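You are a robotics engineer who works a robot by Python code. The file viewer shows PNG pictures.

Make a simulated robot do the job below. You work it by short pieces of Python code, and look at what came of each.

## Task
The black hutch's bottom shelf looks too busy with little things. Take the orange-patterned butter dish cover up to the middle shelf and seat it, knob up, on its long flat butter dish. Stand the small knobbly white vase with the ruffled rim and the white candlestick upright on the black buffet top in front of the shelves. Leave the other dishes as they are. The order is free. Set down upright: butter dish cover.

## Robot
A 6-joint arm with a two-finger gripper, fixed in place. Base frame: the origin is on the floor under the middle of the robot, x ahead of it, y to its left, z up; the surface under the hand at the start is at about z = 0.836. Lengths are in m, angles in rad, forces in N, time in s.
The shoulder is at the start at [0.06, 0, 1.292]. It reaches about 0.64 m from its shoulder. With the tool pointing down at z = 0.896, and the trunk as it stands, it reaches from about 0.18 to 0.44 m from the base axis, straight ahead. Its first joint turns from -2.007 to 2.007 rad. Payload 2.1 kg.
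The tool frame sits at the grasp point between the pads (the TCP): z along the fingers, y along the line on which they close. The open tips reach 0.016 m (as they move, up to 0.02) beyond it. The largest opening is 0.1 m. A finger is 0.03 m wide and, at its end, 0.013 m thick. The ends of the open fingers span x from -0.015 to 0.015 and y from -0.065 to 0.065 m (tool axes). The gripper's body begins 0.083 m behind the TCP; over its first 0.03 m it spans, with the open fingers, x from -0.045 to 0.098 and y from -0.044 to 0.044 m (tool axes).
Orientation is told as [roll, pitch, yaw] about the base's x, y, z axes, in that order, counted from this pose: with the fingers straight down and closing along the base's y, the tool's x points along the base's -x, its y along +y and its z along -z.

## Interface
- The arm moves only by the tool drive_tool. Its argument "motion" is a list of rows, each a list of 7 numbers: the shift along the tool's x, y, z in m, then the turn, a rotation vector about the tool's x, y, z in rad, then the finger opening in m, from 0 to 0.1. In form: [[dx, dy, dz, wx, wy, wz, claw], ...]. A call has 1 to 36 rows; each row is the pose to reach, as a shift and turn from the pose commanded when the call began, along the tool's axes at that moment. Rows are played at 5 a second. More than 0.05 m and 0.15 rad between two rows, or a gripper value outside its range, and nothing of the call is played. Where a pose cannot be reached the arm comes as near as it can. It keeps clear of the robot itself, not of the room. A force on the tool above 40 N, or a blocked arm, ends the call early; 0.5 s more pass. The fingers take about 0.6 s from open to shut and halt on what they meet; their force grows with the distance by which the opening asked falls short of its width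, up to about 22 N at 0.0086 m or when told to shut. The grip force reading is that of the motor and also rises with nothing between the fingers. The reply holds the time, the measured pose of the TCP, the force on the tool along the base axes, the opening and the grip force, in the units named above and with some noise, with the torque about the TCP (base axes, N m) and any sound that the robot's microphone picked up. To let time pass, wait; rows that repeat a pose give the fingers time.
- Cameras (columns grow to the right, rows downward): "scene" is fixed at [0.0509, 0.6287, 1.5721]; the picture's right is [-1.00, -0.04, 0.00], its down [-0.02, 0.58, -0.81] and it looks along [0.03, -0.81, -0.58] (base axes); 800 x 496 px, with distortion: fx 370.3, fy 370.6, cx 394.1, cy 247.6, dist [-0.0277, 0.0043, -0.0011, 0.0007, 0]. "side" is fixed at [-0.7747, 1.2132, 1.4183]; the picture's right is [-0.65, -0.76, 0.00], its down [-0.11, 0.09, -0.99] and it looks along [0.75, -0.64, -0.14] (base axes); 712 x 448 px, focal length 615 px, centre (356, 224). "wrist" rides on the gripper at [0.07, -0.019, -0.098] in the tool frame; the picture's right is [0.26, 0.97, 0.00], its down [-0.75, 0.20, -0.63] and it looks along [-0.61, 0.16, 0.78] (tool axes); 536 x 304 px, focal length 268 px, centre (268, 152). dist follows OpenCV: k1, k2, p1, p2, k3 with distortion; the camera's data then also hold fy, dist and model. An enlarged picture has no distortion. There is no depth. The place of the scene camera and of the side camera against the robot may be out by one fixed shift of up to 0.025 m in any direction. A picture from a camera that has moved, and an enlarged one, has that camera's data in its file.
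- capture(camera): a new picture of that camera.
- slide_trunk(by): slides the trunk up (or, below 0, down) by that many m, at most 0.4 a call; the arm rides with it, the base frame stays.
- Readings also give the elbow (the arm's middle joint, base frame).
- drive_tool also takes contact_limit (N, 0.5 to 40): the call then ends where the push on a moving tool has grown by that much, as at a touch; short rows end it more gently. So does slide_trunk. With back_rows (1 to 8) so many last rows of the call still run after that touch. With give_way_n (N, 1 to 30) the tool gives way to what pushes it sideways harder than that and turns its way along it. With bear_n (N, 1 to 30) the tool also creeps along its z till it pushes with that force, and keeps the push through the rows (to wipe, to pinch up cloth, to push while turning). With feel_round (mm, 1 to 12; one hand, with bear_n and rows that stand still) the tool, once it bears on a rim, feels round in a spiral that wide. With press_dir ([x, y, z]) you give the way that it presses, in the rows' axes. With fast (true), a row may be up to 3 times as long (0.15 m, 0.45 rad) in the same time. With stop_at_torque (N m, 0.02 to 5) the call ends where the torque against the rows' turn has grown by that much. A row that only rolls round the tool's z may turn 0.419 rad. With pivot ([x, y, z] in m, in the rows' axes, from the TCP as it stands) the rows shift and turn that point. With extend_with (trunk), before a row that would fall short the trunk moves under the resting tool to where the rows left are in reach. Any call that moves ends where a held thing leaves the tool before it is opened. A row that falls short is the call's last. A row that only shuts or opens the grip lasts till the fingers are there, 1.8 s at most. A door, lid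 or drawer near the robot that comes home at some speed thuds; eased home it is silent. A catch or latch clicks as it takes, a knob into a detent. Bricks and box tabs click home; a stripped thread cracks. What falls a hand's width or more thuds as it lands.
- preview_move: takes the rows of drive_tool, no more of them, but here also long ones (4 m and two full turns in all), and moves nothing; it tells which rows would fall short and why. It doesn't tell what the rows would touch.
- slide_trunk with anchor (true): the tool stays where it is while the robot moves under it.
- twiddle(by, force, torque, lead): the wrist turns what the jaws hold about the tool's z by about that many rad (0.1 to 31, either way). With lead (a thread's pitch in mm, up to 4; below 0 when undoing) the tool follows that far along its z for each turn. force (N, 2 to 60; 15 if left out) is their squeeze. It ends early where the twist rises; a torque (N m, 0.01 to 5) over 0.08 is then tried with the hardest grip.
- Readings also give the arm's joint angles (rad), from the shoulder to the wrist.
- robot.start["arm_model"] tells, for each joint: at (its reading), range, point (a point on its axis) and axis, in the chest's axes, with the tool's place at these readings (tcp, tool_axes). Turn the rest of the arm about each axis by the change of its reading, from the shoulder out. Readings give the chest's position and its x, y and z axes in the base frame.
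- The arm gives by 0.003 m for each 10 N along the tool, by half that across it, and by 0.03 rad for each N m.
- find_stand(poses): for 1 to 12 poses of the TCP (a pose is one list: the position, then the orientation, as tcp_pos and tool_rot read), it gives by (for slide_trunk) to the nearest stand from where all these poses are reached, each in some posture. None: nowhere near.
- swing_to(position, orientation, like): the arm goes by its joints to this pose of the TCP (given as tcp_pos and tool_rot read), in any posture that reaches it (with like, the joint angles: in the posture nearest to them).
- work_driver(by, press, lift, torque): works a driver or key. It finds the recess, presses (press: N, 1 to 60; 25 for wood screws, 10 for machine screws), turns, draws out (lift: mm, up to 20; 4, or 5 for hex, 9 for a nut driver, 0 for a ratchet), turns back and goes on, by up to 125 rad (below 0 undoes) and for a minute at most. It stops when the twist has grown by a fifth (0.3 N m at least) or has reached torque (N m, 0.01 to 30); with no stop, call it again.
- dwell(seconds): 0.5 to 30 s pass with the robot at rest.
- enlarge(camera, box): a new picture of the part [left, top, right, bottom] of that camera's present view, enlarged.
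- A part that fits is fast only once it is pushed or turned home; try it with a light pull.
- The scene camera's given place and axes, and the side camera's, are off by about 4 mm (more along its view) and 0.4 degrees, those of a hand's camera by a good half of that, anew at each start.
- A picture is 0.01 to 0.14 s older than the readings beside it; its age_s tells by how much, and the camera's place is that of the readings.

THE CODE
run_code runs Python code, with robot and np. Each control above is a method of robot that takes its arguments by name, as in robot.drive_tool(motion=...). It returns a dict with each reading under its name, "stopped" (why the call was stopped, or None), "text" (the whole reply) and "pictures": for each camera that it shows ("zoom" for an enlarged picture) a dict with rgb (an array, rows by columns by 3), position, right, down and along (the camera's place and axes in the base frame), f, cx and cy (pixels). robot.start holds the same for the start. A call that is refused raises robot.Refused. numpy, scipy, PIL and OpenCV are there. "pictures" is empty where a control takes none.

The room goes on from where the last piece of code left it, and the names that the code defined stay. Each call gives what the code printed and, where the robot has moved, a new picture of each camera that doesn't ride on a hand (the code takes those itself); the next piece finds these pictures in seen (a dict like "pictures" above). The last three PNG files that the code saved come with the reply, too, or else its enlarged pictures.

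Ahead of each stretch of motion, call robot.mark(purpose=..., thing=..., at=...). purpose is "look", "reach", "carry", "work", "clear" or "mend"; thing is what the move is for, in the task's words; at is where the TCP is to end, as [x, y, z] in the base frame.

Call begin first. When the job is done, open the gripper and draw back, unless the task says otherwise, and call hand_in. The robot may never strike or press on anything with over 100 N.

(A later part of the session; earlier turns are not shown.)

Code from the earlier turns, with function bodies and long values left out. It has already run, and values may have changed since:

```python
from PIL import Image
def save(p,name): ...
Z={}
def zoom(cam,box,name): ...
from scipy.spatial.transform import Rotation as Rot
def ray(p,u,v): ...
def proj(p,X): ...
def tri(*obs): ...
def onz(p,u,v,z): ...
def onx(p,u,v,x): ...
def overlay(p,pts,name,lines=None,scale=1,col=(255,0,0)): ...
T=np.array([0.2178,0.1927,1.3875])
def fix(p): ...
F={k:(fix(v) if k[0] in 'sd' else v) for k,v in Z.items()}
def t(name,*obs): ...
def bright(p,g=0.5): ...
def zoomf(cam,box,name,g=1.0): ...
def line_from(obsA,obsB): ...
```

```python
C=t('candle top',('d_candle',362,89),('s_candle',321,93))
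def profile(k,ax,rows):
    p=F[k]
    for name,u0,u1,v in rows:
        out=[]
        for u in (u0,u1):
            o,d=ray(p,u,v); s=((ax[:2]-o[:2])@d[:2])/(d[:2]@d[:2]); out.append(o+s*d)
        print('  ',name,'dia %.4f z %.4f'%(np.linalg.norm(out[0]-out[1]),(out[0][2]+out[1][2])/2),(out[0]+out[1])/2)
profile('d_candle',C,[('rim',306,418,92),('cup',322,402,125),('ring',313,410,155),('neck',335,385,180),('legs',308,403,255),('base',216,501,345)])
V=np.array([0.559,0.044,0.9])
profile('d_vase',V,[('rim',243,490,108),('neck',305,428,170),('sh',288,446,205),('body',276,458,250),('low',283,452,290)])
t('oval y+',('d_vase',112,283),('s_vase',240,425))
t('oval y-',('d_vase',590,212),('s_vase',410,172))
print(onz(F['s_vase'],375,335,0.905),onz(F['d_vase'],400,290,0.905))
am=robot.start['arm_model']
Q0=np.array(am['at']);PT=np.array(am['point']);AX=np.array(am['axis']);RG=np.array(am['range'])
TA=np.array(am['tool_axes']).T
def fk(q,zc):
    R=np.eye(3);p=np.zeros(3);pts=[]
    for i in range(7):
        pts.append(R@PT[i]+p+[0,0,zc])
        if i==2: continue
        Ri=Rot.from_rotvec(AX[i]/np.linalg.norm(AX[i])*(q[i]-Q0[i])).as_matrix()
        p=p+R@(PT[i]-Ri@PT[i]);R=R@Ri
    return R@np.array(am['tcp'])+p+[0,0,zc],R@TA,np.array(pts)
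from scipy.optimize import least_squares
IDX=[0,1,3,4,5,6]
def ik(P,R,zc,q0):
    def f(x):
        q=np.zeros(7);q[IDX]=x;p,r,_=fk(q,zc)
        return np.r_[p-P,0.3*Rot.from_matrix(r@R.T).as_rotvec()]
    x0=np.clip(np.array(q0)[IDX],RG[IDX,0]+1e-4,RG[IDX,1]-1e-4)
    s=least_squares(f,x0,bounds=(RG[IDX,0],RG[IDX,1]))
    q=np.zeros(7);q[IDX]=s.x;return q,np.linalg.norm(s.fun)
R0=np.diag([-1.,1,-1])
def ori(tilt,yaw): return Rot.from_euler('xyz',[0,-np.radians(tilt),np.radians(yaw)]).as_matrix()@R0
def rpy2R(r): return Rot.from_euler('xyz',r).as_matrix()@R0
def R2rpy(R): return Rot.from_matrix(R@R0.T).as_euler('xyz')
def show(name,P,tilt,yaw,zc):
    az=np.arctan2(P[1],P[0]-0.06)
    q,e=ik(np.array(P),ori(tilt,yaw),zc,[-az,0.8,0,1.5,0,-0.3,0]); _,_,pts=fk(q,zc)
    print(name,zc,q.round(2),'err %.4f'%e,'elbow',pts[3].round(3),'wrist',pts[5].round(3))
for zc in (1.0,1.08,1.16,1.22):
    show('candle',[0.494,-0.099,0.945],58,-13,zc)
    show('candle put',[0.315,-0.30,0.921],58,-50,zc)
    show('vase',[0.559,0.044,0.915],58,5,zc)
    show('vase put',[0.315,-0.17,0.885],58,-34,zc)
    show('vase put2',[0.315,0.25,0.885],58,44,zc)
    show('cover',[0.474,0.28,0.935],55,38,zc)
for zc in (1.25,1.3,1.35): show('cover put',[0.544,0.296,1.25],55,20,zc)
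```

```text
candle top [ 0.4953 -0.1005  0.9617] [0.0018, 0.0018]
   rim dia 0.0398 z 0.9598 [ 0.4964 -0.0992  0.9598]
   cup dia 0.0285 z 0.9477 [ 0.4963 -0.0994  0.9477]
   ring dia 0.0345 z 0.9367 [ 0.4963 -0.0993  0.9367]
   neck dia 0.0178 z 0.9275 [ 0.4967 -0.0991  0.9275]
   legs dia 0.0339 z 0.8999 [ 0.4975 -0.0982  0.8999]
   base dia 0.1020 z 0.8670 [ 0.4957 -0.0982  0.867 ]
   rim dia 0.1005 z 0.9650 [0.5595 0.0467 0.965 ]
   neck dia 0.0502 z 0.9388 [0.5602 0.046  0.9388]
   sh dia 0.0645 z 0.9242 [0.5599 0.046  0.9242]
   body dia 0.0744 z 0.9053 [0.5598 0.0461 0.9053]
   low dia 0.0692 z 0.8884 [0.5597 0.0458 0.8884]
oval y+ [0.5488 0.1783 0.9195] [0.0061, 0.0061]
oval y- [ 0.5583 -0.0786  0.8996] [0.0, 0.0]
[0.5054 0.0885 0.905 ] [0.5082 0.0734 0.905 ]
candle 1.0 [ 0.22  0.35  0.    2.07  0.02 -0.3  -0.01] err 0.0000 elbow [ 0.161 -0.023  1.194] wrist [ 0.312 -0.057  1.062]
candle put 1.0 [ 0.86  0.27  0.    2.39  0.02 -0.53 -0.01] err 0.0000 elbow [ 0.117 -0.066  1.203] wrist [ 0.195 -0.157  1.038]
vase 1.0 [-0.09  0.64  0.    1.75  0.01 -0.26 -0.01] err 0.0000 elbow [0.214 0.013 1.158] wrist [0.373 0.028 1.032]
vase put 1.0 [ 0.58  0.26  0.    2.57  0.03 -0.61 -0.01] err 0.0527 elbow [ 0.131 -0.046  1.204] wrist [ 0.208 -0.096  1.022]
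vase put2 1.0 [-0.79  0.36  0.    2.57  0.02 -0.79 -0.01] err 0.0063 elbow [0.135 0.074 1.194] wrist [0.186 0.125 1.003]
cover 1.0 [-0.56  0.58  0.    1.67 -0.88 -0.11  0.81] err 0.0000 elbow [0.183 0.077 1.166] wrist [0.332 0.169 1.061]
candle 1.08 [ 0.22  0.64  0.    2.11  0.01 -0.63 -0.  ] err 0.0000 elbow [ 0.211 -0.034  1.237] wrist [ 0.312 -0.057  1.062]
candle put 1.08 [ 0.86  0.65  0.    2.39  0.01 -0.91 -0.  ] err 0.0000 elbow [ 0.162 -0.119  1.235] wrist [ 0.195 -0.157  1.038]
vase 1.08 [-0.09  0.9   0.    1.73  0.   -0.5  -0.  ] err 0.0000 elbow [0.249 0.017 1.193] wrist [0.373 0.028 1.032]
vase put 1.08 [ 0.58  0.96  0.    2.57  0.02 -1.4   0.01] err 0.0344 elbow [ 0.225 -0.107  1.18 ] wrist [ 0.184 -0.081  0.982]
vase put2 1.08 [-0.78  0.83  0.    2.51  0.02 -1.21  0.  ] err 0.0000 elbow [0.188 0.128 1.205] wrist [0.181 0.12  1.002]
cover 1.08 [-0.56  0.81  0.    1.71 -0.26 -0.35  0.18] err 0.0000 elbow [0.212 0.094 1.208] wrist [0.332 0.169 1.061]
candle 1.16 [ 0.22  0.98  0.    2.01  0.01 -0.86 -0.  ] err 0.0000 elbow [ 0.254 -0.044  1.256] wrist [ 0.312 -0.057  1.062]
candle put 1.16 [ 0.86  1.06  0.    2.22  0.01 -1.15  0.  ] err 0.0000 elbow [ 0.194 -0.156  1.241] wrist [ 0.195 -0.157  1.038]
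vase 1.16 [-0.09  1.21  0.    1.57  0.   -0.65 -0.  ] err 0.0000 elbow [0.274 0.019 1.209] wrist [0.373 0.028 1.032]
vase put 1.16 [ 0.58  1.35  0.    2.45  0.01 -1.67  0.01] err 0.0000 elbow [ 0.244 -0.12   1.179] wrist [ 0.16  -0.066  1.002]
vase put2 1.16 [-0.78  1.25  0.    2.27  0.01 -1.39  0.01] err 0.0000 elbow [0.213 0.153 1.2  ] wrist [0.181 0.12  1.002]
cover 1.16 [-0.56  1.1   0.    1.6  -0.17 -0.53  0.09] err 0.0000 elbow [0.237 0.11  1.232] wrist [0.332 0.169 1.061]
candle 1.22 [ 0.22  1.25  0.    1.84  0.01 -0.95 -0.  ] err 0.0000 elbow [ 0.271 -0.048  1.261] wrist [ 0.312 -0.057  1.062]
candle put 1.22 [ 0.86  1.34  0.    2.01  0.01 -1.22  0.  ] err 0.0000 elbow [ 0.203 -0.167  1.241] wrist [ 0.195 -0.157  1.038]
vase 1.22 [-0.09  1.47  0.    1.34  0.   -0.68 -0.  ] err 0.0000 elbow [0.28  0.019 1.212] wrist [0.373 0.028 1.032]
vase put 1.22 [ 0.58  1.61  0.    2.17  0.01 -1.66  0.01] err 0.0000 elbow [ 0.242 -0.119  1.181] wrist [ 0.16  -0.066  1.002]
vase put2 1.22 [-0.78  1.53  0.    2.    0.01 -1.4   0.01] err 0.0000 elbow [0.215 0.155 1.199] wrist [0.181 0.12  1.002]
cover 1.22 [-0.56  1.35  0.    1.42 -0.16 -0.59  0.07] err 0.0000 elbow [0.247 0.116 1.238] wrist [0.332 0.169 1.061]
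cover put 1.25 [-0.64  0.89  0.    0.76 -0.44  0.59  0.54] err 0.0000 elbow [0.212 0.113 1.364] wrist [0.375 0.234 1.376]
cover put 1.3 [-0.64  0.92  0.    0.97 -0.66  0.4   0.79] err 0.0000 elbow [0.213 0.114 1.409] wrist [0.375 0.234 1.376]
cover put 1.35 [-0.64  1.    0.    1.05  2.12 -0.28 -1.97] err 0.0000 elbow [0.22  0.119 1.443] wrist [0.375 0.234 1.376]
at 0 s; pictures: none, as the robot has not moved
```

```python
FL=np.diag([-1.,-1,1])
def up(tilt,yaw): return ori(tilt,yaw)@FL     # camera on top
def showB(name,P,tilt,yaw,zc):
    az=np.arctan2(P[1],P[0]-0.06)
    q,e=ik(np.array(P),up(tilt,yaw),zc,[-az+0.3,0.8,0,1.5,2.2,0.8,0.6]); _,_,pts=fk(q,zc)
    print('%-12s'%name,zc,q.round(2),'err %.4f'%e,'elbow',pts[3].round(3),'wrist',pts[5].round(3))
showB('M',[0.385,0.19,1.28],80,55,1.293)
for zc in (0.98,1.04,1.10):
    showB('cover pre',[0.43,0.21,0.945],83,57,zc)
    showB('cover',[0.474,0.28,0.932],83,57,zc)
    showB('cover out',[0.37,0.22,1.1],83,50,zc)
    showB('cover pre2',[0.48,0.25,1.28],83,38,zc)
    showB('cover put',[0.544,0.296,1.245],83,38,zc)
    showB('vase',[0.56,0.046,0.935],84,20,zc)
    showB('vase put',[0.315,0.30,0.905],84,62,zc)
    showB('candle',[0.496,-0.099,0.946],75,2,zc)
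    showB('candle put',[0.315,-0.33,0.922],75,-38,zc)
    showB('candle put+',[0.315,0.14,0.922],75,65,zc)
    print()
B=t('bowl foot',('side',735/2,432/2),('scene',262/2,480/2))
profile('side',np.array([0.56,0.02,1.2]),[('bowl rim',641/2,812/2,342/2)])
for x in (0.55,0.57,0.59): print(onx(F['side'],727/2,342/2,x),proj(F['scene'],onx(F['side'],727/2,342/2,x))*2)
zoomf('side',[290,310,340,358],'d_cover2',0.8)
```

```text
M            1.293 [-0.06  0.31  0.    2.43  2.15  1.16  0.34] err 0.0000 elbow [0.155 0.006 1.492] wrist [0.261 0.013 1.318]
cover pre    0.98 [-0.11  0.59  0.    2.15  2.17  1.2   0.33] err 0.0000 elbow [0.205 0.015 1.145] wrist [0.311 0.027 0.972]
cover        0.98 [-0.32  0.79  0.    1.78  2.33  1.02  0.41] err 0.0000 elbow [0.228 0.055 1.112] wrist [0.355 0.097 0.959]
cover out    0.98 [-0.3  -0.19  0.    2.28  2.09  0.66  0.86] err 0.0000 elbow [ 0.048 -0.004  1.2  ] wrist [0.23  0.053 1.127]
cover pre2   0.98 [-0.44  0.56  0.    0.28  0.29  0.87  2.92] err 0.0017 elbow [0.188 0.06  1.149] wrist [0.307 0.115 1.305]
cover put    0.98 [-0.48  0.76  0.    0.28  0.29  0.63  2.89] err 0.0287 elbow [0.212 0.079 1.118] wrist [0.352 0.153 1.246]
vase         0.98 [0.1  0.75 0.   1.88 2.61 1.01 0.25] err 0.0000 elbow [ 0.23  -0.017  1.119] wrist [ 0.354 -0.029  0.958]
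vase put     0.98 [-0.61  0.68  0.    2.48  2.67  1.49 -0.01] err 0.0000 elbow [0.192 0.093 1.13 ] wrist [0.212 0.107 0.928]
candle       0.98 [0.44 0.45 0.   2.18 2.52 0.87 0.3 ] err 0.0000 elbow [ 0.17  -0.053  1.164] wrist [ 0.284 -0.106  1.003]
candle put   0.98 [1.16 0.47 0.   2.35 2.58 1.03 0.17] err 0.0000 elbow [ 0.111 -0.115  1.161] wrist [ 0.148 -0.199  0.979]
candle put+  0.98 [0.31 0.38 0.   2.57 1.64 1.29 0.2 ] err 0.0035 elbow [ 0.165 -0.034  1.171] wrist [ 0.229 -0.054  0.979]

cover pre    1.04 [-0.11  0.84  0.    2.1   2.23  1.32  0.16] err 0.0000 elbow [0.242 0.019 1.163] wrist [0.311 0.027 0.972]
cover        1.04 [-0.32  1.01  0.    1.71  2.38  1.13  0.29] err 0.0000 elbow [0.251 0.063 1.131] wrist [0.355 0.097 0.959]
cover out    1.04 [-0.3  -0.03  0.    2.46  2.37  0.88  0.48] err 0.0000 elbow [0.082 0.006 1.259] wrist [0.23  0.053 1.127]
cover pre2   1.04 [-0.44  0.23  0.    1.18  0.69  0.36  2.46] err 0.0000 elbow [0.132 0.033 1.246] wrist [0.308 0.116 1.307]
cover put    1.04 [-0.48  0.73  0.    0.53  0.42  0.47  2.74] err 0.0000 elbow [0.209 0.077 1.183] wrist [0.372 0.162 1.272]
vase         1.04 [0.1  0.98 0.   1.81 2.65 1.15 0.16] err 0.0000 elbow [ 0.257 -0.019  1.137] wrist [ 0.354 -0.029  0.958]
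vase put     1.04 [-0.61  1.01  0.    2.35  2.67  1.66 -0.1 ] err 0.0000 elbow [0.224 0.115 1.131] wrist [0.212 0.107 0.928]
candle       1.04 [0.44 0.7  0.   2.17 2.61 1.06 0.15] err 0.0000 elbow [ 0.207 -0.07   1.188] wrist [ 0.284 -0.106  1.003]
candle put   1.04 [1.16 0.76 0.   2.31 2.64 1.24 0.04] err 0.0000 elbow [ 0.129 -0.158  1.178] wrist [ 0.148 -0.199  0.979]
candle put+  1.04 [ 0.31  0.73  0.    2.53  1.73  1.33 -0.12] err 0.0000 elbow [ 0.22  -0.051  1.183] wrist [ 0.225 -0.053  0.979]

cover pre    1.1 [-0.11  1.11  0.    1.97  2.25  1.41  0.05] err 0.0000 elbow [0.268 0.022 1.171] wrist [0.311 0.027 0.972]
cover        1.1 [-0.32  1.25  0.    1.56  2.41  1.2   0.22] err 0.0000 elbow [0.266 0.068 1.14 ] wrist [0.355 0.097 0.959]
cover out    1.1 [-0.3   0.23  0.    2.55  2.52  1.15  0.21] err 0.0000 elbow [0.136 0.023 1.306] wrist [0.23  0.053 1.127]
cover pre2   1.1 [-0.44  0.19  0.    1.54  1.72  0.23  1.39] err 0.0000 elbow [0.123 0.029 1.309] wrist [0.308 0.116 1.307]
cover put    1.1 [-0.48  0.6   0.    1.08  1.48  0.18  1.64] err 0.0000 elbow [0.191 0.068 1.264] wrist [0.372 0.162 1.272]
vase         1.1 [0.1  1.23 0.   1.66 2.67 1.24 0.12] err 0.0000 elbow [ 0.275 -0.021  1.146] wrist [ 0.354 -0.029  0.958]
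vase put     1.1 [-0.61  1.3   0.    2.15  2.67  1.74 -0.14] err 0.0000 elbow [0.239 0.126 1.129] wrist [0.212 0.107 0.928]
candle       1.1 [0.44 0.96 0.   2.07 2.65 1.22 0.05] err 0.0000 elbow [ 0.237 -0.084  1.2  ] wrist [ 0.284 -0.106  1.003]
candle put   1.1 [ 1.16  1.05  0.    2.18  2.66  1.38 -0.04] err 0.0000 elbow [ 0.143 -0.187  1.182] wrist [ 0.148 -0.199  0.979]
candle put+  1.1 [ 0.31  1.06  0.    2.39  1.77  1.36 -0.31] err 0.0000 elbow [ 0.256 -0.062  1.18 ] wrist [ 0.225 -0.053  0.979]

bowl foot [0.5673 0.0414 1.1633] [0.022, 0.022]
   bowl rim dia 0.2460 z 1.2988 [0.5616 0.0348 1.2988]
[0.55   0.0439 1.2997] [[239.8153 337.1155]]
[0.57   0.0264 1.2981] [[231.7693 330.4653]]
[0.59   0.0089 1.2966] [[224.1163 324.1378]]
at 0 s; pictures: d_cover2.png
```

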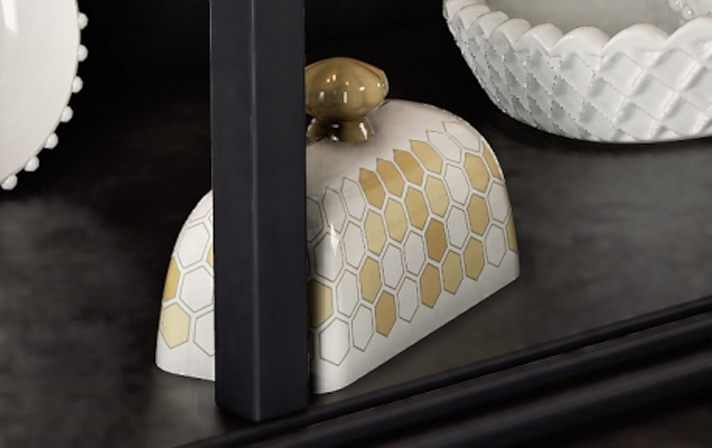

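```python
from scipy.spatial.transform import Slerp, RotationSpline
from scipy.interpolate import PchipInterpolator
S={'r':robot.start}
def cur():
    r=S['r'];return np.array(r['tcp_pos']),rpy2R(r['tool_rot'])
def brief(r):
    S['r']=r
    print('stopped',r['stopped'],'| t',r['time_s'],'tcp',r['tcp_pos'],'rot',r['tool_rot'],'F',r['wrist_force'],'Tq',r['ft_torque'],'w',r['width'],'gf',r['grasp_force'],'q',r['joint angles'],'chest',r['chest position'][2])
def path(wps,step=0.03,astep=0.10,w0=None,start=None,ease=True,nmin=2):
    """smooth path from the present pose through waypoints (P,R,w)"""
    P0,Rr=start if start is not None else cur()
    Ps=np.array([P0]+[w[0] for w in wps],float);Rs=[Rr]+[w[1] for w in wps]
    Ws=np.array([min(0.1,S['r']['width']) if w0 is None else w0]+[w[2] for w in wps])
    rv=np.array([Rot.from_matrix(R@Rr.T).as_rotvec() for R in Rs])
    c=[0]
    for i in range(1,len(Ps)):
        c.append(c[-1]+max(np.linalg.norm(Ps[i]-Ps[i-1])/step,Rot.from_matrix(Rs[i]@Rs[i-1].T).magnitude()/astep,1e-3))
    c=np.array(c);Y=np.c_[Ps,rv,Ws]
    f=PchipInterpolator(c,Y)
    ss=np.linspace(0,c[-1],600);y=f(ss)
    Rq=Rot.from_rotvec(y[:,3:6]);d=np.maximum(np.linalg.norm(np.diff(y[:,:3],axis=0),axis=1)/step,(Rq[1:]*Rq[:-1].inv()).magnitude()/astep)+1e-9
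    L=np.r_[0,np.cumsum(d)]
    n=max(nmin,int(np.ceil(L[-1]+(2 if ease else 0))))
    v=np.ones(n)
    if ease and n>=3:
        v[0]=0.45;v[-1]=0.3
        if n>=5: v[1]=0.8;v[-2]=0.65
    sl=np.cumsum(v)/v.sum()*L[-1]
    y=f(np.interp(sl,L,ss))
    return [(a[:3],Rot.from_rotvec(a[3:6]).as_matrix()@Rr,float(np.clip(a[6],0,0.1))) for a in y]
def rows(poses,start=None):
    P0,Rr=start if start is not None else cur()
    return [[*map(float,Rr.T@(P-P0)),*map(float,Rot.from_matrix(Rr.T@R).as_rotvec()),float(w)] for P,R,w in poses]
def handpts(w):
    h=w/2+0.016
    p=[[a,b,c] for a in(-.015,.015) for b in(-h,h,-w/2,w/2) for c in(0.02,-0.01)]
    p+=[[a,b,c] for a in(-.045,0,.045) for b in(-.046,.046) for c in(-.083,-.12,-.16,-.2,-.25)]
    p+=[[a,b,c] for a in(.098,.07) for b in(-.042,0) for c in(-.085,-.125)]
    return np.array(p)
BOX={'buffet':([.228,-.66,0],[.75,.66,.836]),'shelf0':([.402,-.66,0],[.75,.66,.862]),'mid':([.458,-.66,1.147],[.75,.66,1.173]),'top':([.452,-.66,1.452],[.75,.66,1.48]),
     'post1':([.416,.332,.8],[.443,.362,2]),'post2':([.416,-.268,.8],[.443,-.238,2])}
CYL={'bowl':([.56,.033],.127,1.17,1.39),'tallvase':([.608,-.206],.045,.86,1.1),'candle':([.496,-.099],.052,.86,.962),'vase':([.56,.046],.052,.86,.978)}
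def clear(X):
    o={}
    for k,(a,b) in BOX.items(): o[k]=np.linalg.norm(np.maximum(np.maximum(np.array(a)-X,X-np.array(b)),0),axis=1).min()
    for k,(c,r,z0,z1) in CYL.items():
        o[k]=np.hypot(np.maximum(np.linalg.norm(X[:,:2]-c,axis=1)-r,0),np.maximum(np.maximum(z0-X[:,2],X[:,2]-z1),0)).min()
    return o
def check(poses,zc=None,q=None,held=None,every=1):
    zc=S['r']['chest position'][2] if zc is None else zc
    q=np.array(S['r']['joint angles']) if q is None else q
    for i,(P,R,w) in enumerate(poses):
        q,e=ik(P,R,zc,q);_,_,pts=fk(q,zc)
        o=clear(P+handpts(w)@R.T);k=sorted(o,key=o.get)[:2]
        s=''
        if held is not None:
            oh=clear(P+held@R.T);kh=sorted(oh,key=oh.get)[:2];s=' held '+' '.join('%s %.3f'%(a,oh[a]) for a in kh)
        if i%every==0 or i==len(poses)-1 or e>1e-3: print(i,P.round(3),'w%.3f'%w,q[IDX].round(2),'e%.3f'%e,'wr',pts[5].round(2),' '.join('%s %.3f'%(a,o[a]) for a in k),s)
    return q
M=(np.array([0.385,0.19,1.28]),up(80,55),0.055)
pp=path([M],step=0.04,astep=0.13)
check(pp)
print(robot.preview_move(motion=rows(pp))['text'])
```

```text
0 [0.222 0.193 1.385] w0.099 [-0.84  0.2   0.98  0.04  1.94  0.9 ] e0.000 wr [0.23 0.19 1.6 ] post1 0.176 top 0.182 
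1 [0.229 0.193 1.381] w0.097 [-0.77  0.18  1.05  0.11  1.88  0.91] e0.000 wr [0.24 0.17 1.6 ] top 0.169 post1 0.171 
2 [0.237 0.192 1.375] w0.095 [-0.67  0.15  1.13  0.19  1.8   0.93] e0.000 wr [0.25 0.15 1.59] top 0.153 post1 0.168 
3 [0.246 0.192 1.369] w0.092 [-0.58  0.12  1.22  0.27  1.72  0.93] e0.000 wr [0.27 0.13 1.58] top 0.139 post1 0.160 
4 [0.255 0.192 1.364] w0.090 [-0.5   0.1   1.31  0.36  1.65  0.93] e0.000 wr [0.28 0.12 1.57] top 0.126 post1 0.151 
5 [0.264 0.192 1.358] w0.088 [-0.42  0.09  1.39  0.44  1.58  0.93] e0.000 wr [0.29 0.1  1.56] top 0.113 post1 0.143 
6 [0.272 0.192 1.353] w0.085 [-0.34  0.07  1.48  0.53  1.51  0.91] e0.000 wr [0.29 0.08 1.54] top 0.102 bowl 0.131 
7 [0.281 0.192 1.347] w0.083 [-0.27  0.07  1.57  0.61  1.44  0.9 ] e0.000 wr [0.3  0.07 1.53] top 0.094 bowl 0.114 
8 [0.29  0.192 1.341] w0.081 [-0.21  0.06  1.65  0.7   1.38  0.88] e0.000 wr [0.3  0.05 1.51] top 0.088 bowl 0.098 
9 [0.298 0.191 1.336] w0.078 [-0.15  0.06  1.74  0.8   1.33  0.85] e0.000 wr [0.3  0.04 1.49] bowl 0.084 top 0.085 
10 [0.307 0.191 1.33 ] w0.076 [-0.11  0.06  1.82  0.9   1.27  0.82] e0.000 wr [0.3  0.03 1.48] bowl 0.074 top 0.085 
11 [0.316 0.191 1.325] w0.074 [-0.07  0.07  1.9   1.    1.22  0.78] e0.000 wr [0.3  0.02 1.46] bowl 0.069 top 0.089 
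12 [0.324 0.191 1.319] w0.071 [-0.03  0.08  1.98  1.11  1.18  0.74] e0.000 wr [0.3  0.01 1.44] bowl 0.067 top 0.097 
13 [0.333 0.191 1.313] w0.069 [-0.01  0.1   2.06  1.23  1.14  0.69] e0.000 wr [0.3  0.   1.42] bowl 0.066 top 0.111 
14 [0.342 0.191 1.308] w0.067 [0.01 0.12 2.14 1.37 1.11 0.63] e0.000 wr [ 0.29 -0.    1.4 ] bowl 0.066 top 0.112 
15 [0.351 0.191 1.302] w0.064 [0.01 0.15 2.21 1.51 1.09 0.57] e0.000 wr [ 0.29 -0.    1.38] bowl 0.065 top 0.112 
16 [0.359 0.19  1.297] w0.062 [0.01 0.18 2.28 1.66 1.09 0.51] e0.000 wr [ 0.28 -0.    1.37] bowl 0.065 top 0.115 
17 [0.368 0.19  1.291] w0.060 [-0.    0.22  2.34  1.82  1.1   0.44] e0.000 wr [0.27 0.   1.35] bowl 0.066 mid 0.112 
18 [0.377 0.19  1.285] w0.057 [-0.03  0.26  2.39  1.99  1.12  0.38] e0.000 wr [0.27 0.01 1.33] bowl 0.067 mid 0.102 
19 [0.382 0.19  1.282] w0.056 [-0.05  0.29  2.42  2.1   1.14  0.35] e0.000 wr [0.26 0.01 1.32] bowl 0.065 mid 0.096 
20 [0.385 0.19  1.28 ] w0.055 [-0.06  0.31  2.43  2.15  1.16  0.34] e0.000 wr [0.26 0.01 1.32] bowl 0.064 mid 0.093 
every row is in reach
at 0 s; pictures: scene, side
```

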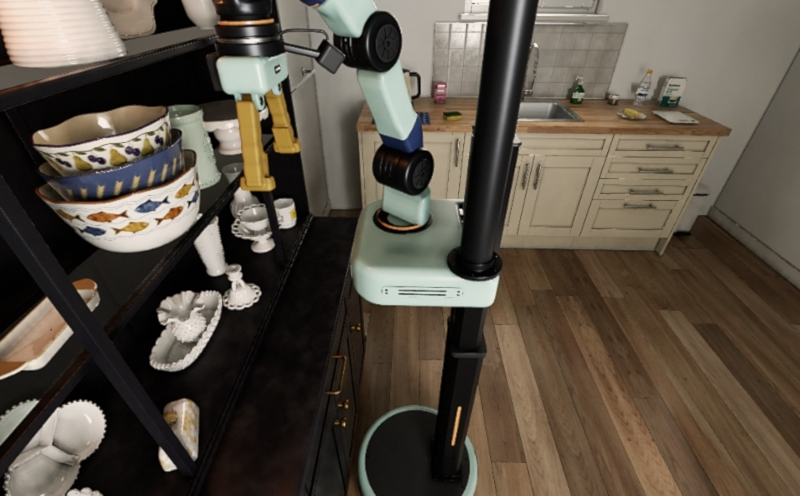

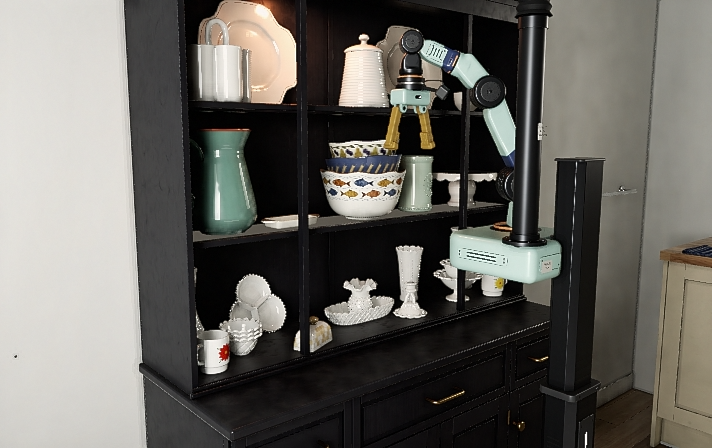

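```python
robot.mark(purpose='reach',thing='butter dish cover',at=[0.474,0.280,0.932])
M=(np.array([0.385,0.20,1.27]),up(81,55),0.055)
pp=path([M],step=0.04,astep=0.13)
brief(robot.drive_tool(motion=rows(pp)))
def wrist(name,s=2,g=0.8):
    p=robot.capture(camera='wrist')['pictures']['wrist'];F[name]=p
    im=Image.fromarray(bright(p,g)['rgb']);im.resize((im.width*s,im.height*s),Image.LANCZOS).save(name+'.png');return p
p=wrist('w1');print({k:v for k,v in p.items() if k!='rgb'});print(proj(p,[[0.544,0.296,1.18],[0.474,0.28,0.93]]))
```

```text
stopped None | t 5.7 tcp [0.3837, 0.2003, 1.2692] rot [-0.002, 1.413, -2.187] F [0.3, 0.9, 0.7] Tq [-0.01, 0.0, 0.01] w 0.0551 gf 0.0 q [-0.112, 0.368, 0.0, 2.438, 2.225, 1.201, 0.267] chest 1.2928
{'position': array([0.3206, 0.1425, 1.3553]), 'right': array([ 0.8136, -0.5229,  0.254 ]), 'down': array([-0.2618, -0.7197, -0.643 ]), 'along': array([ 0.5191,  0.4567, -0.7225]), 'f': 267.6, 'cx': 268.0, 'cy': 152.0, 'age_s': 0.042}
[[316.7468 103.8733]
 [235.2013 231.9452]]
at 6 s; pictures: scene, side, w1.png
```

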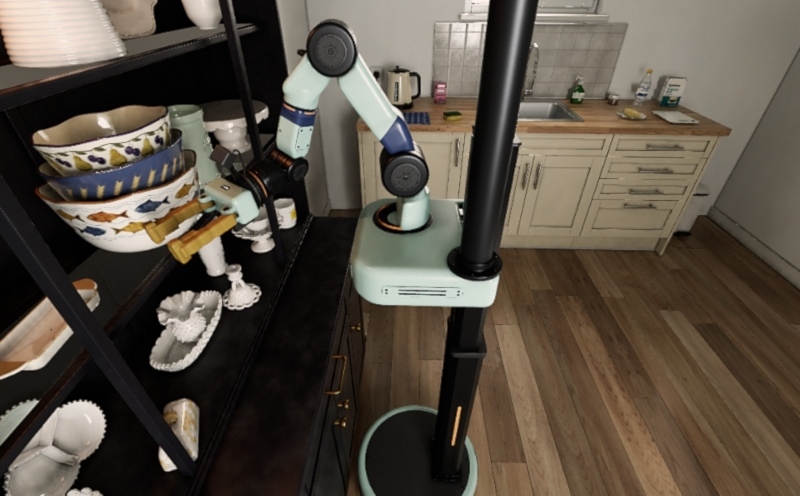

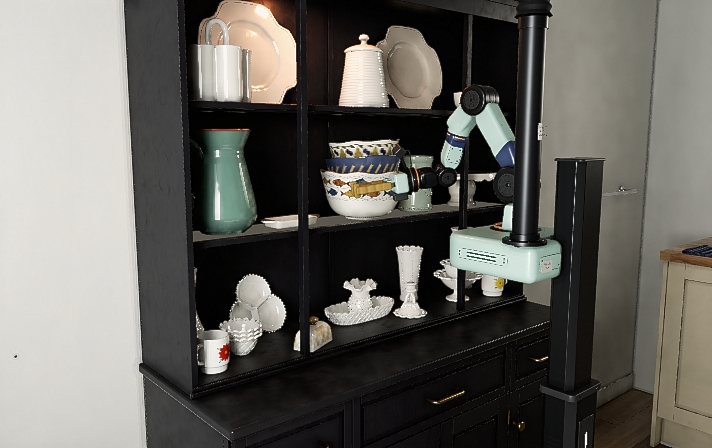

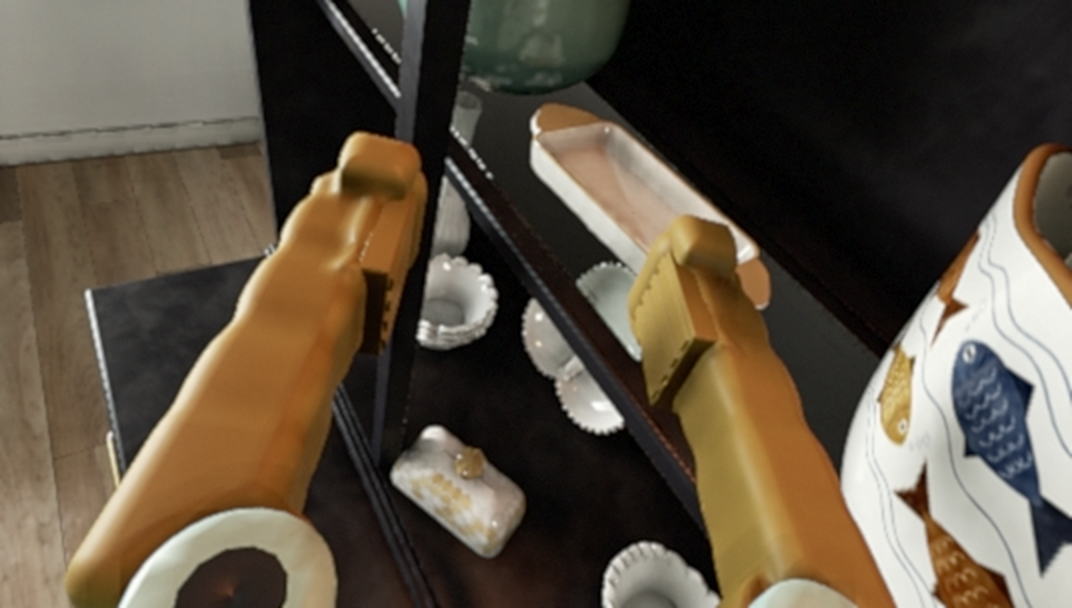

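```python
zoomf('wrist',[255,45,395,160],'w1_dish',0.9)
zoomf('wrist',[185,205,275,285],'w1_cover',0.9)
zoomf('scene',[135,170,265,275],'s_hand2',0.9)
zoomf('side',[345,150,430,210],'d_hand2',0.9)
for k in ('w1_dish','w1_cover'):
    im=Image.fromarray(F[k]['rgb']);im.resize((im.width*2,im.height*2),Image.LANCZOS).save(k+'.png')
P,R=cur()
L=[[P+R@np.array([a,s*b,0.019]) for a,b in [(-.015,.0275),(.015,.0275),(.015,.0405),(-.015,.0405),(-.015,.0275)]] for s in (1,-1)]
overlay(F['s_hand2'],[P],'s_hand2.png',L)
```

```text
at 6 s; pictures: w1_dish.png, w1_cover.png, s_hand2.png
```

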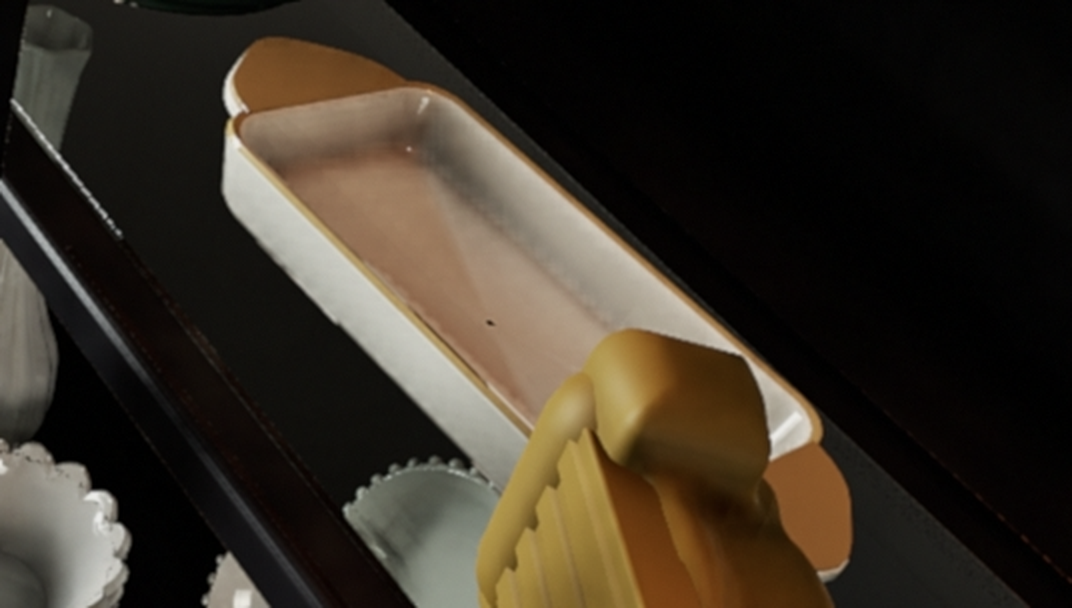

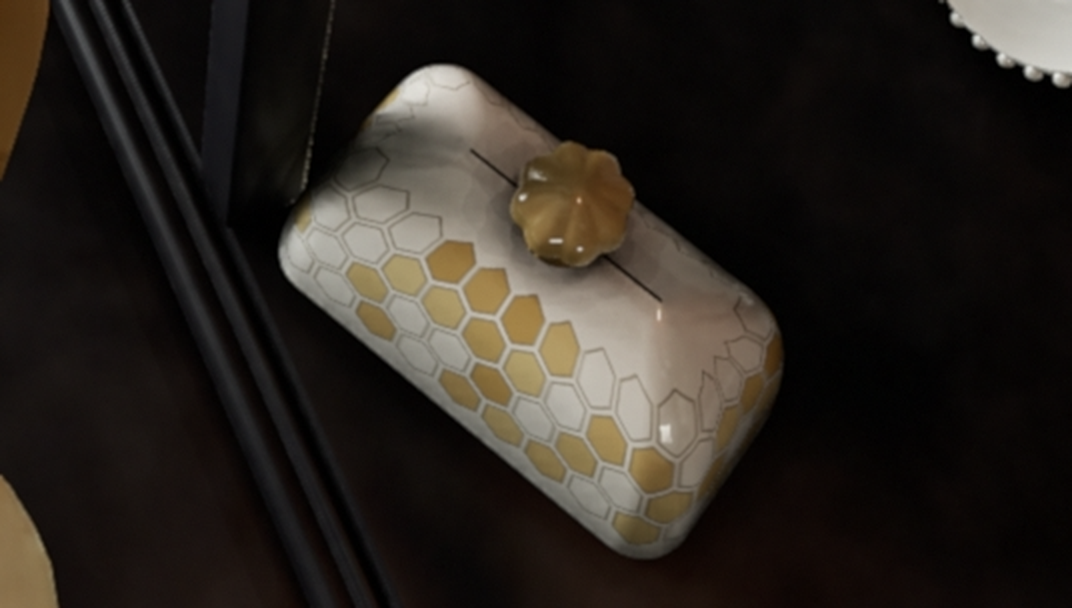

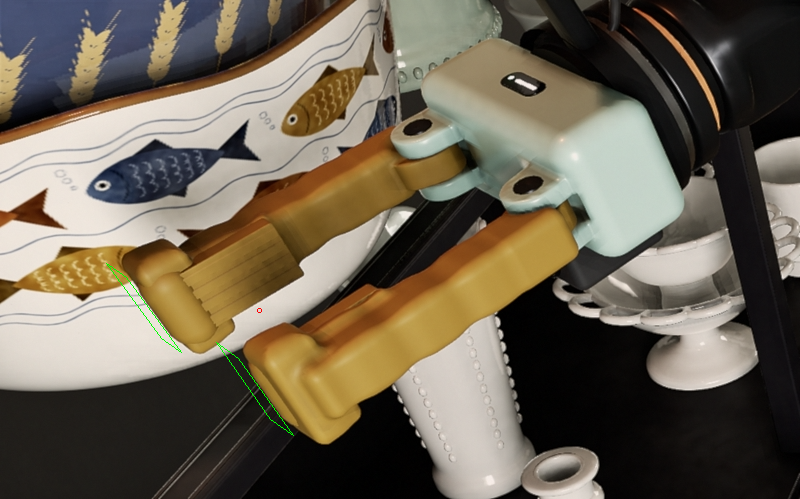

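```python
t('knob',('w1_cover',287,101),('w_cover2',240,226),('d_cover2',343,88),('s_cover',290,186))
t('knob w',('w1_cover',287,101),('w_cover2',240,226),('d_cover2',343,88))
t('dot',('w1_dish',245,161.5),('w_dish',271,135),('s_dish',222,262))
t('dot',('w1_dish',245,161.5),('w_dish',271,135))
brief(robot.slide_trunk(by=-0.14))
wrist('w2')
K=np.array([0.474,0.280,0.932]);Rk=up(84,57)
pre=K-0.05*Rk[:,2]+[0,0,0.008]
pp=path([(np.array([0.405,0.208,1.02]),up(83,56),0.055),(pre,Rk,0.055)],step=0.035)
check(pp)
```

```text
knob [0.4731 0.2803 0.9273] [0.0021, 0.0027, 0.0017, 0.0057]
knob w [0.4755 0.281  0.9269] [0.0009, 0.001, 0.0006]
dot [0.5435 0.2957 1.1758] [0.0015, 0.0036, 0.0051]
dot [0.5458 0.296  1.1773] [0.0011, 0.0011]
stopped None | t 7.9 tcp [0.3846, 0.2005, 1.1317] rot [0.002, 1.414, -2.183] F [-0.2, 0.3, -0.6] Tq [0.03, -0.02, 0.0] w 0.0551 gf 0.0 q [-0.113, 0.363, 0.0, 2.435, 2.225, 1.196, 0.274] chest 1.1514
0 [0.385 0.201 1.117] w0.055 [-0.11  0.44  2.44  2.25  1.25  0.21] e0.000 wr [0.26 0.02 1.15] mid 0.031 bowl 0.070 
1 [0.388 0.202 1.09 ] w0.055 [-0.11  0.59  2.41  2.27  1.33  0.11] e0.000 wr [0.26 0.02 1.12] mid 0.049 bowl 0.071 
2 [0.395 0.204 1.058] w0.055 [-0.12  0.77  2.32  2.28  1.41  0.03] e0.000 wr [0.27 0.02 1.09] mid 0.076 bowl 0.084 
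3 [0.403 0.207 1.026] w0.055 [-0.12  0.94  2.21  2.29  1.45 -0.01] e0.000 wr [0.28 0.03 1.05] mid 0.089 post1 0.090 
4 [0.415 0.214 0.995] w0.055 [-0.14  1.1   2.05  2.3   1.46 -0.01] e0.000 wr [0.29 0.03 1.02] post1 0.080 mid 0.095 
5 [0.43  0.225 0.968] w0.055 [-0.17  1.24  1.86  2.32  1.44  0.03] e0.000 wr [0.31 0.04 0.99] post1 0.066 shelf0 0.071 
6 [0.441 0.234 0.952] w0.055 [-0.19  1.33  1.72  2.33  1.4   0.06] e0.000 wr [0.32 0.05 0.98] shelf0 0.054 post1 0.056 
7 [0.447 0.238 0.945] w0.055 [-0.2   1.37  1.65  2.34  1.38  0.08] e0.000 wr [0.33 0.05 0.97] shelf0 0.047 post1 0.052
at 8 s; pictures: scene, side, w2.png
```

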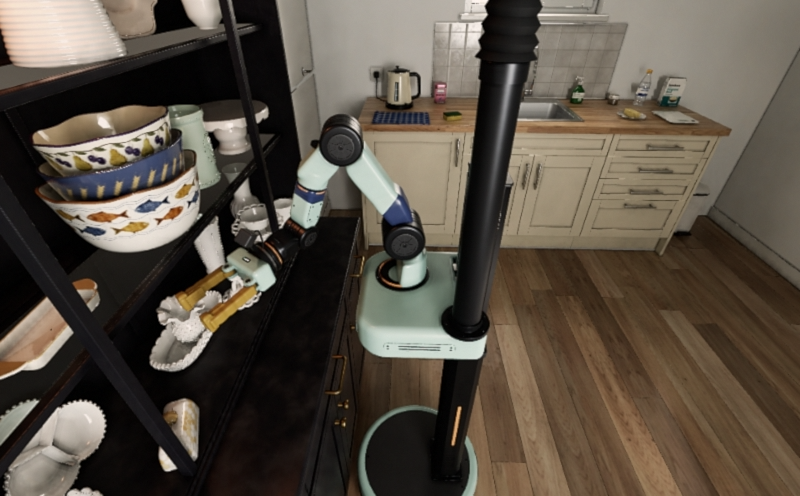

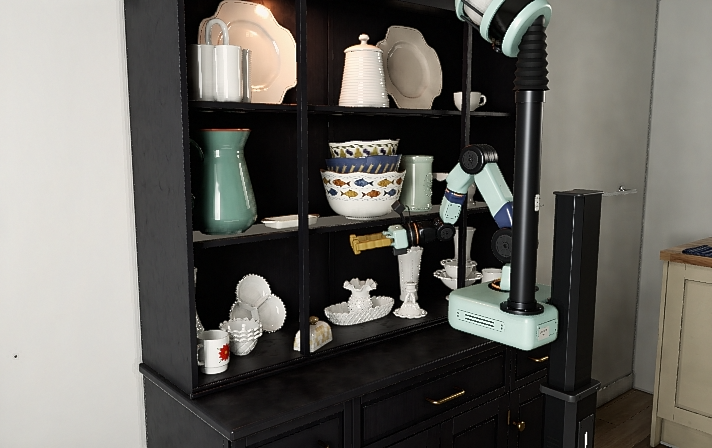

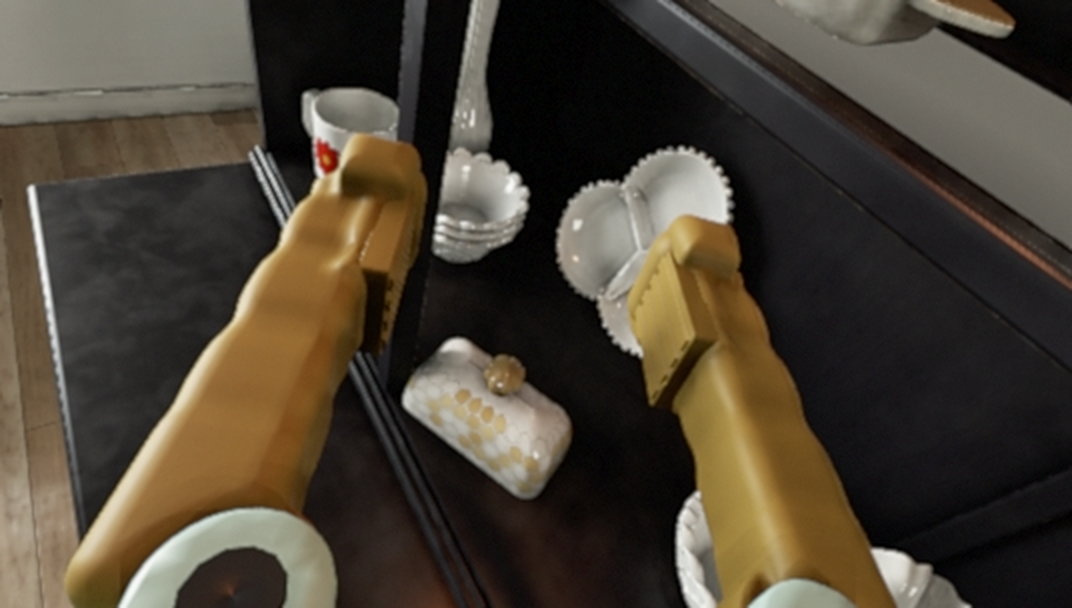

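```python
zoomf('wrist',[190,160,300,255],'w2_cover',0.9)
K=np.array([0.475,0.281,0.932]);pre=K-0.05*Rk[:,2]+[0,0,0.004]
pp=path([(np.array([0.405,0.208,1.02]),up(83,56),0.055),(pre,Rk,0.055)],step=0.035)
brief(robot.drive_tool(motion=rows(pp)))
wrist('w3')
def zoom2(cam,box,name,g=0.9):
    p=zoomf(cam,box,name,g)
    if cam=='wrist':
        im=Image.fromarray(bright(p,g)['rgb']);im.resize((im.width*2,im.height*2),Image.LANCZOS).save(name+'.png')
    return p
print(proj(F['w3'],K))
zoom2('wrist',[180,50,380,210],'w3_cover')
zoom2('side',[290,295,380,360],'d3')
```

```text
stopped None | t 10.1 tcp [0.448, 0.2386, 0.9382] rot [-0.029, 1.463, -2.172] F [-1.0, 0.0, 0.5] Tq [-0.01, -0.04, -0.03] w 0.0551 gf 0.0 q [-0.199, 1.405, 0.0, 1.613, 2.328, 1.377, 0.094] chest 1.1514
[[268.5964  93.6311]]
at 10 s; pictures: scene, side, w3.png, w3_cover.png, d3.png
```

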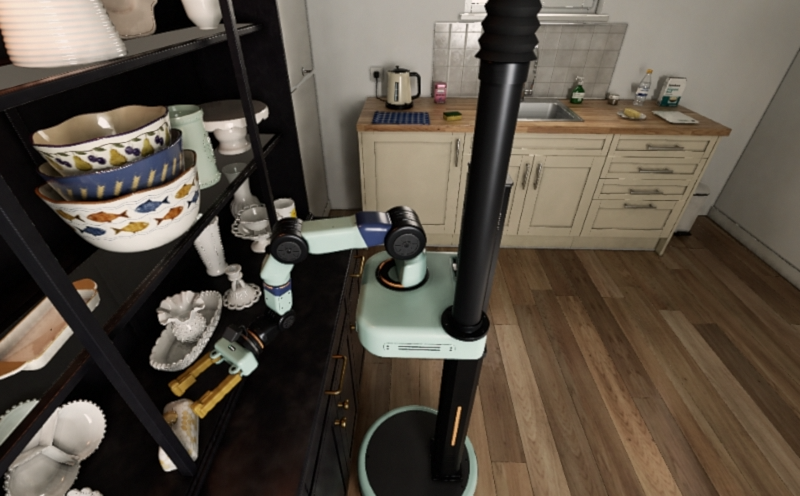

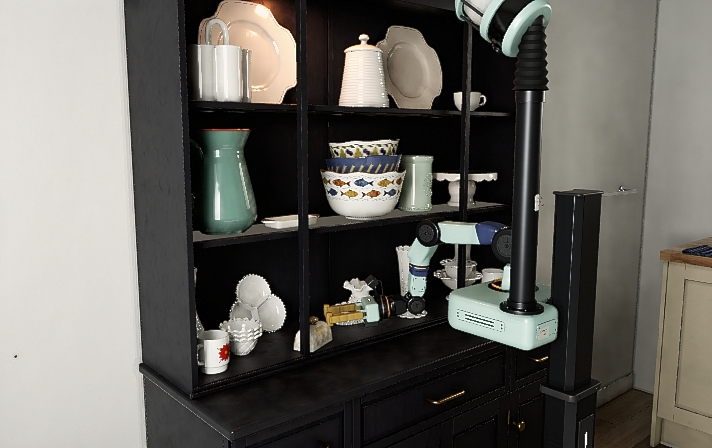

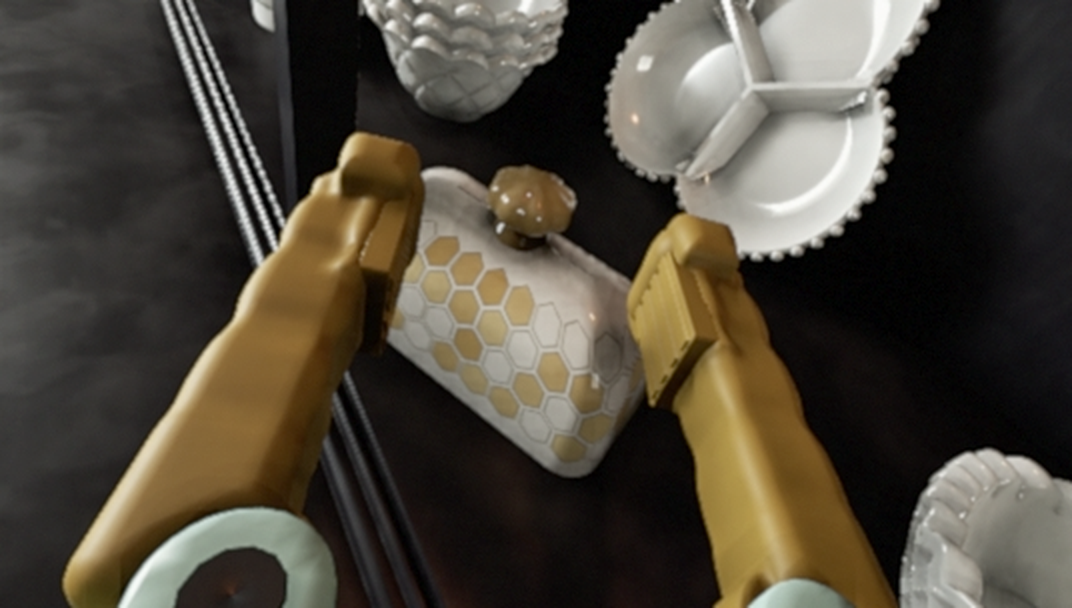

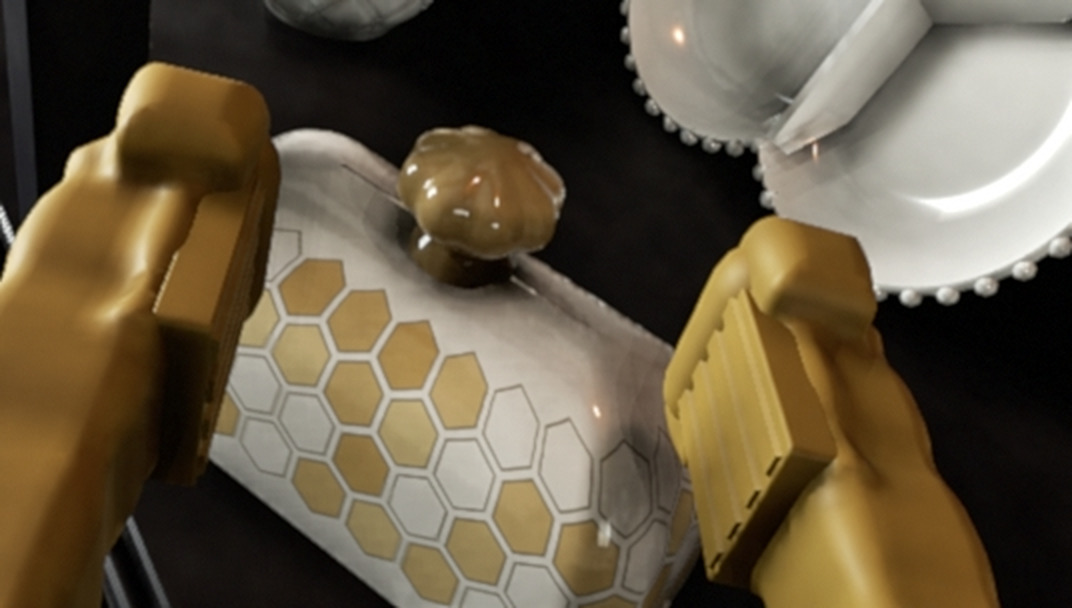

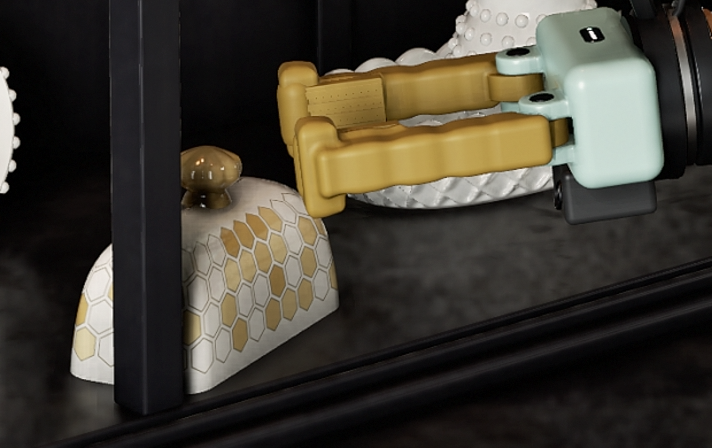

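```python
KN=t('knob',('w3_cover',241,96),('w1_cover',287,102),('w_cover2',240,226),('d_cover2',343,88))
t('knob',('w3_cover',241,96),('w1_cover',287,102))
t('knob',('w3_cover',241,96),('d3',211,166))
profile('d_cover2',KN,[('top',343,343,60),('wide',298,389,88),('under',315,370,112),('stem',306,375,128)])
# hex centres
H={}
H['a']=t('a',('w3_cover',156,143),('w1_cover',226,131),('w_cover2',272,157),('d_cover2',371,187))
H['b']=t('b',('w3_cover',180,160),('w1_cover',244,145),('w_cover2',247,161),('d_cover2',390,176))
H['c']=t('c',('w3_cover',204,178),('w1_cover',261,160),('w_cover2',221,164),('d_cover2',408,166))
H['d']=t('d',('w3_cover',229,196),('w1_cover',280,174),('w_cover2',195,167),('d_cover2',427,156))
H['e']=t('e',('w3',285,224),('w1_cover',318,264),('w_cover2',108,123))
t('line end1',('w3_cover',171,82),('w1_cover',236,75),('w_cover2',308,206))
t('line end2',('w1_cover',330.5,150),('w_cover2',173,223))
d=H['a']-H['d'];print(np.degrees(np.arctan2(-d[0],d[1])))
P,R=cur()
L=[[P+R@np.array([a,s*b,0.019]) for a,b in [(-.015,.0275),(.015,.0275),(.015,.0405),(-.015,.0405),(-.015,.0275)]] for s in (1,-1)]
overlay(F['d3'],[P,KN],'a.png',L,scale=1.5)
overlay(F['w3'],[P,KN],'b.png',L,scale=2)
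im=Image.fromarray(F['w2_cover']['rgb']);im.resize((im.width*2,im.height*2),Image.LANCZOS).save('c.png')
```

```text
knob [0.4752 0.281  0.9269] [0.0006, 0.0005, 0.0012, 0.0004]
knob [0.475  0.2815 0.9265] [0.0001, 0.0001]
knob [0.474  0.2804 0.9276] [0.0001, 0.0001]
   top dia 0.0000 z 0.9346 [0.4751 0.2808 0.9346]
   wide dia 0.0253 z 0.9266 [0.4749 0.2808 0.9266]
   under dia 0.0153 z 0.9196 [0.4752 0.281  0.9196]
   stem dia 0.0192 z 0.9150 [0.4755 0.2815 0.915 ]
a [0.4522 0.2883 0.9056] [0.001, 0.0009, 0.0021, 0.0004]
b [0.4565 0.2788 0.9056] [0.001, 0.0009, 0.0021, 0.0003]
c [0.4605 0.2693 0.9054] [0.001, 0.0011, 0.0022, 0.0003]
d [0.4648 0.2596 0.9053] [0.0011, 0.0008, 0.0021, 0.0003]
e [0.4696 0.2229 0.8783] [0.0012, 0.0006, 0.0016]
line end1 [0.4644 0.3064 0.9164] [0.0012, 0.0007, 0.0018]
line end2 [0.4822 0.254  0.9264] [0.0004, 0.0004]
23.75421977713312
at 10 s; pictures: a.png, b.png, c.png
```

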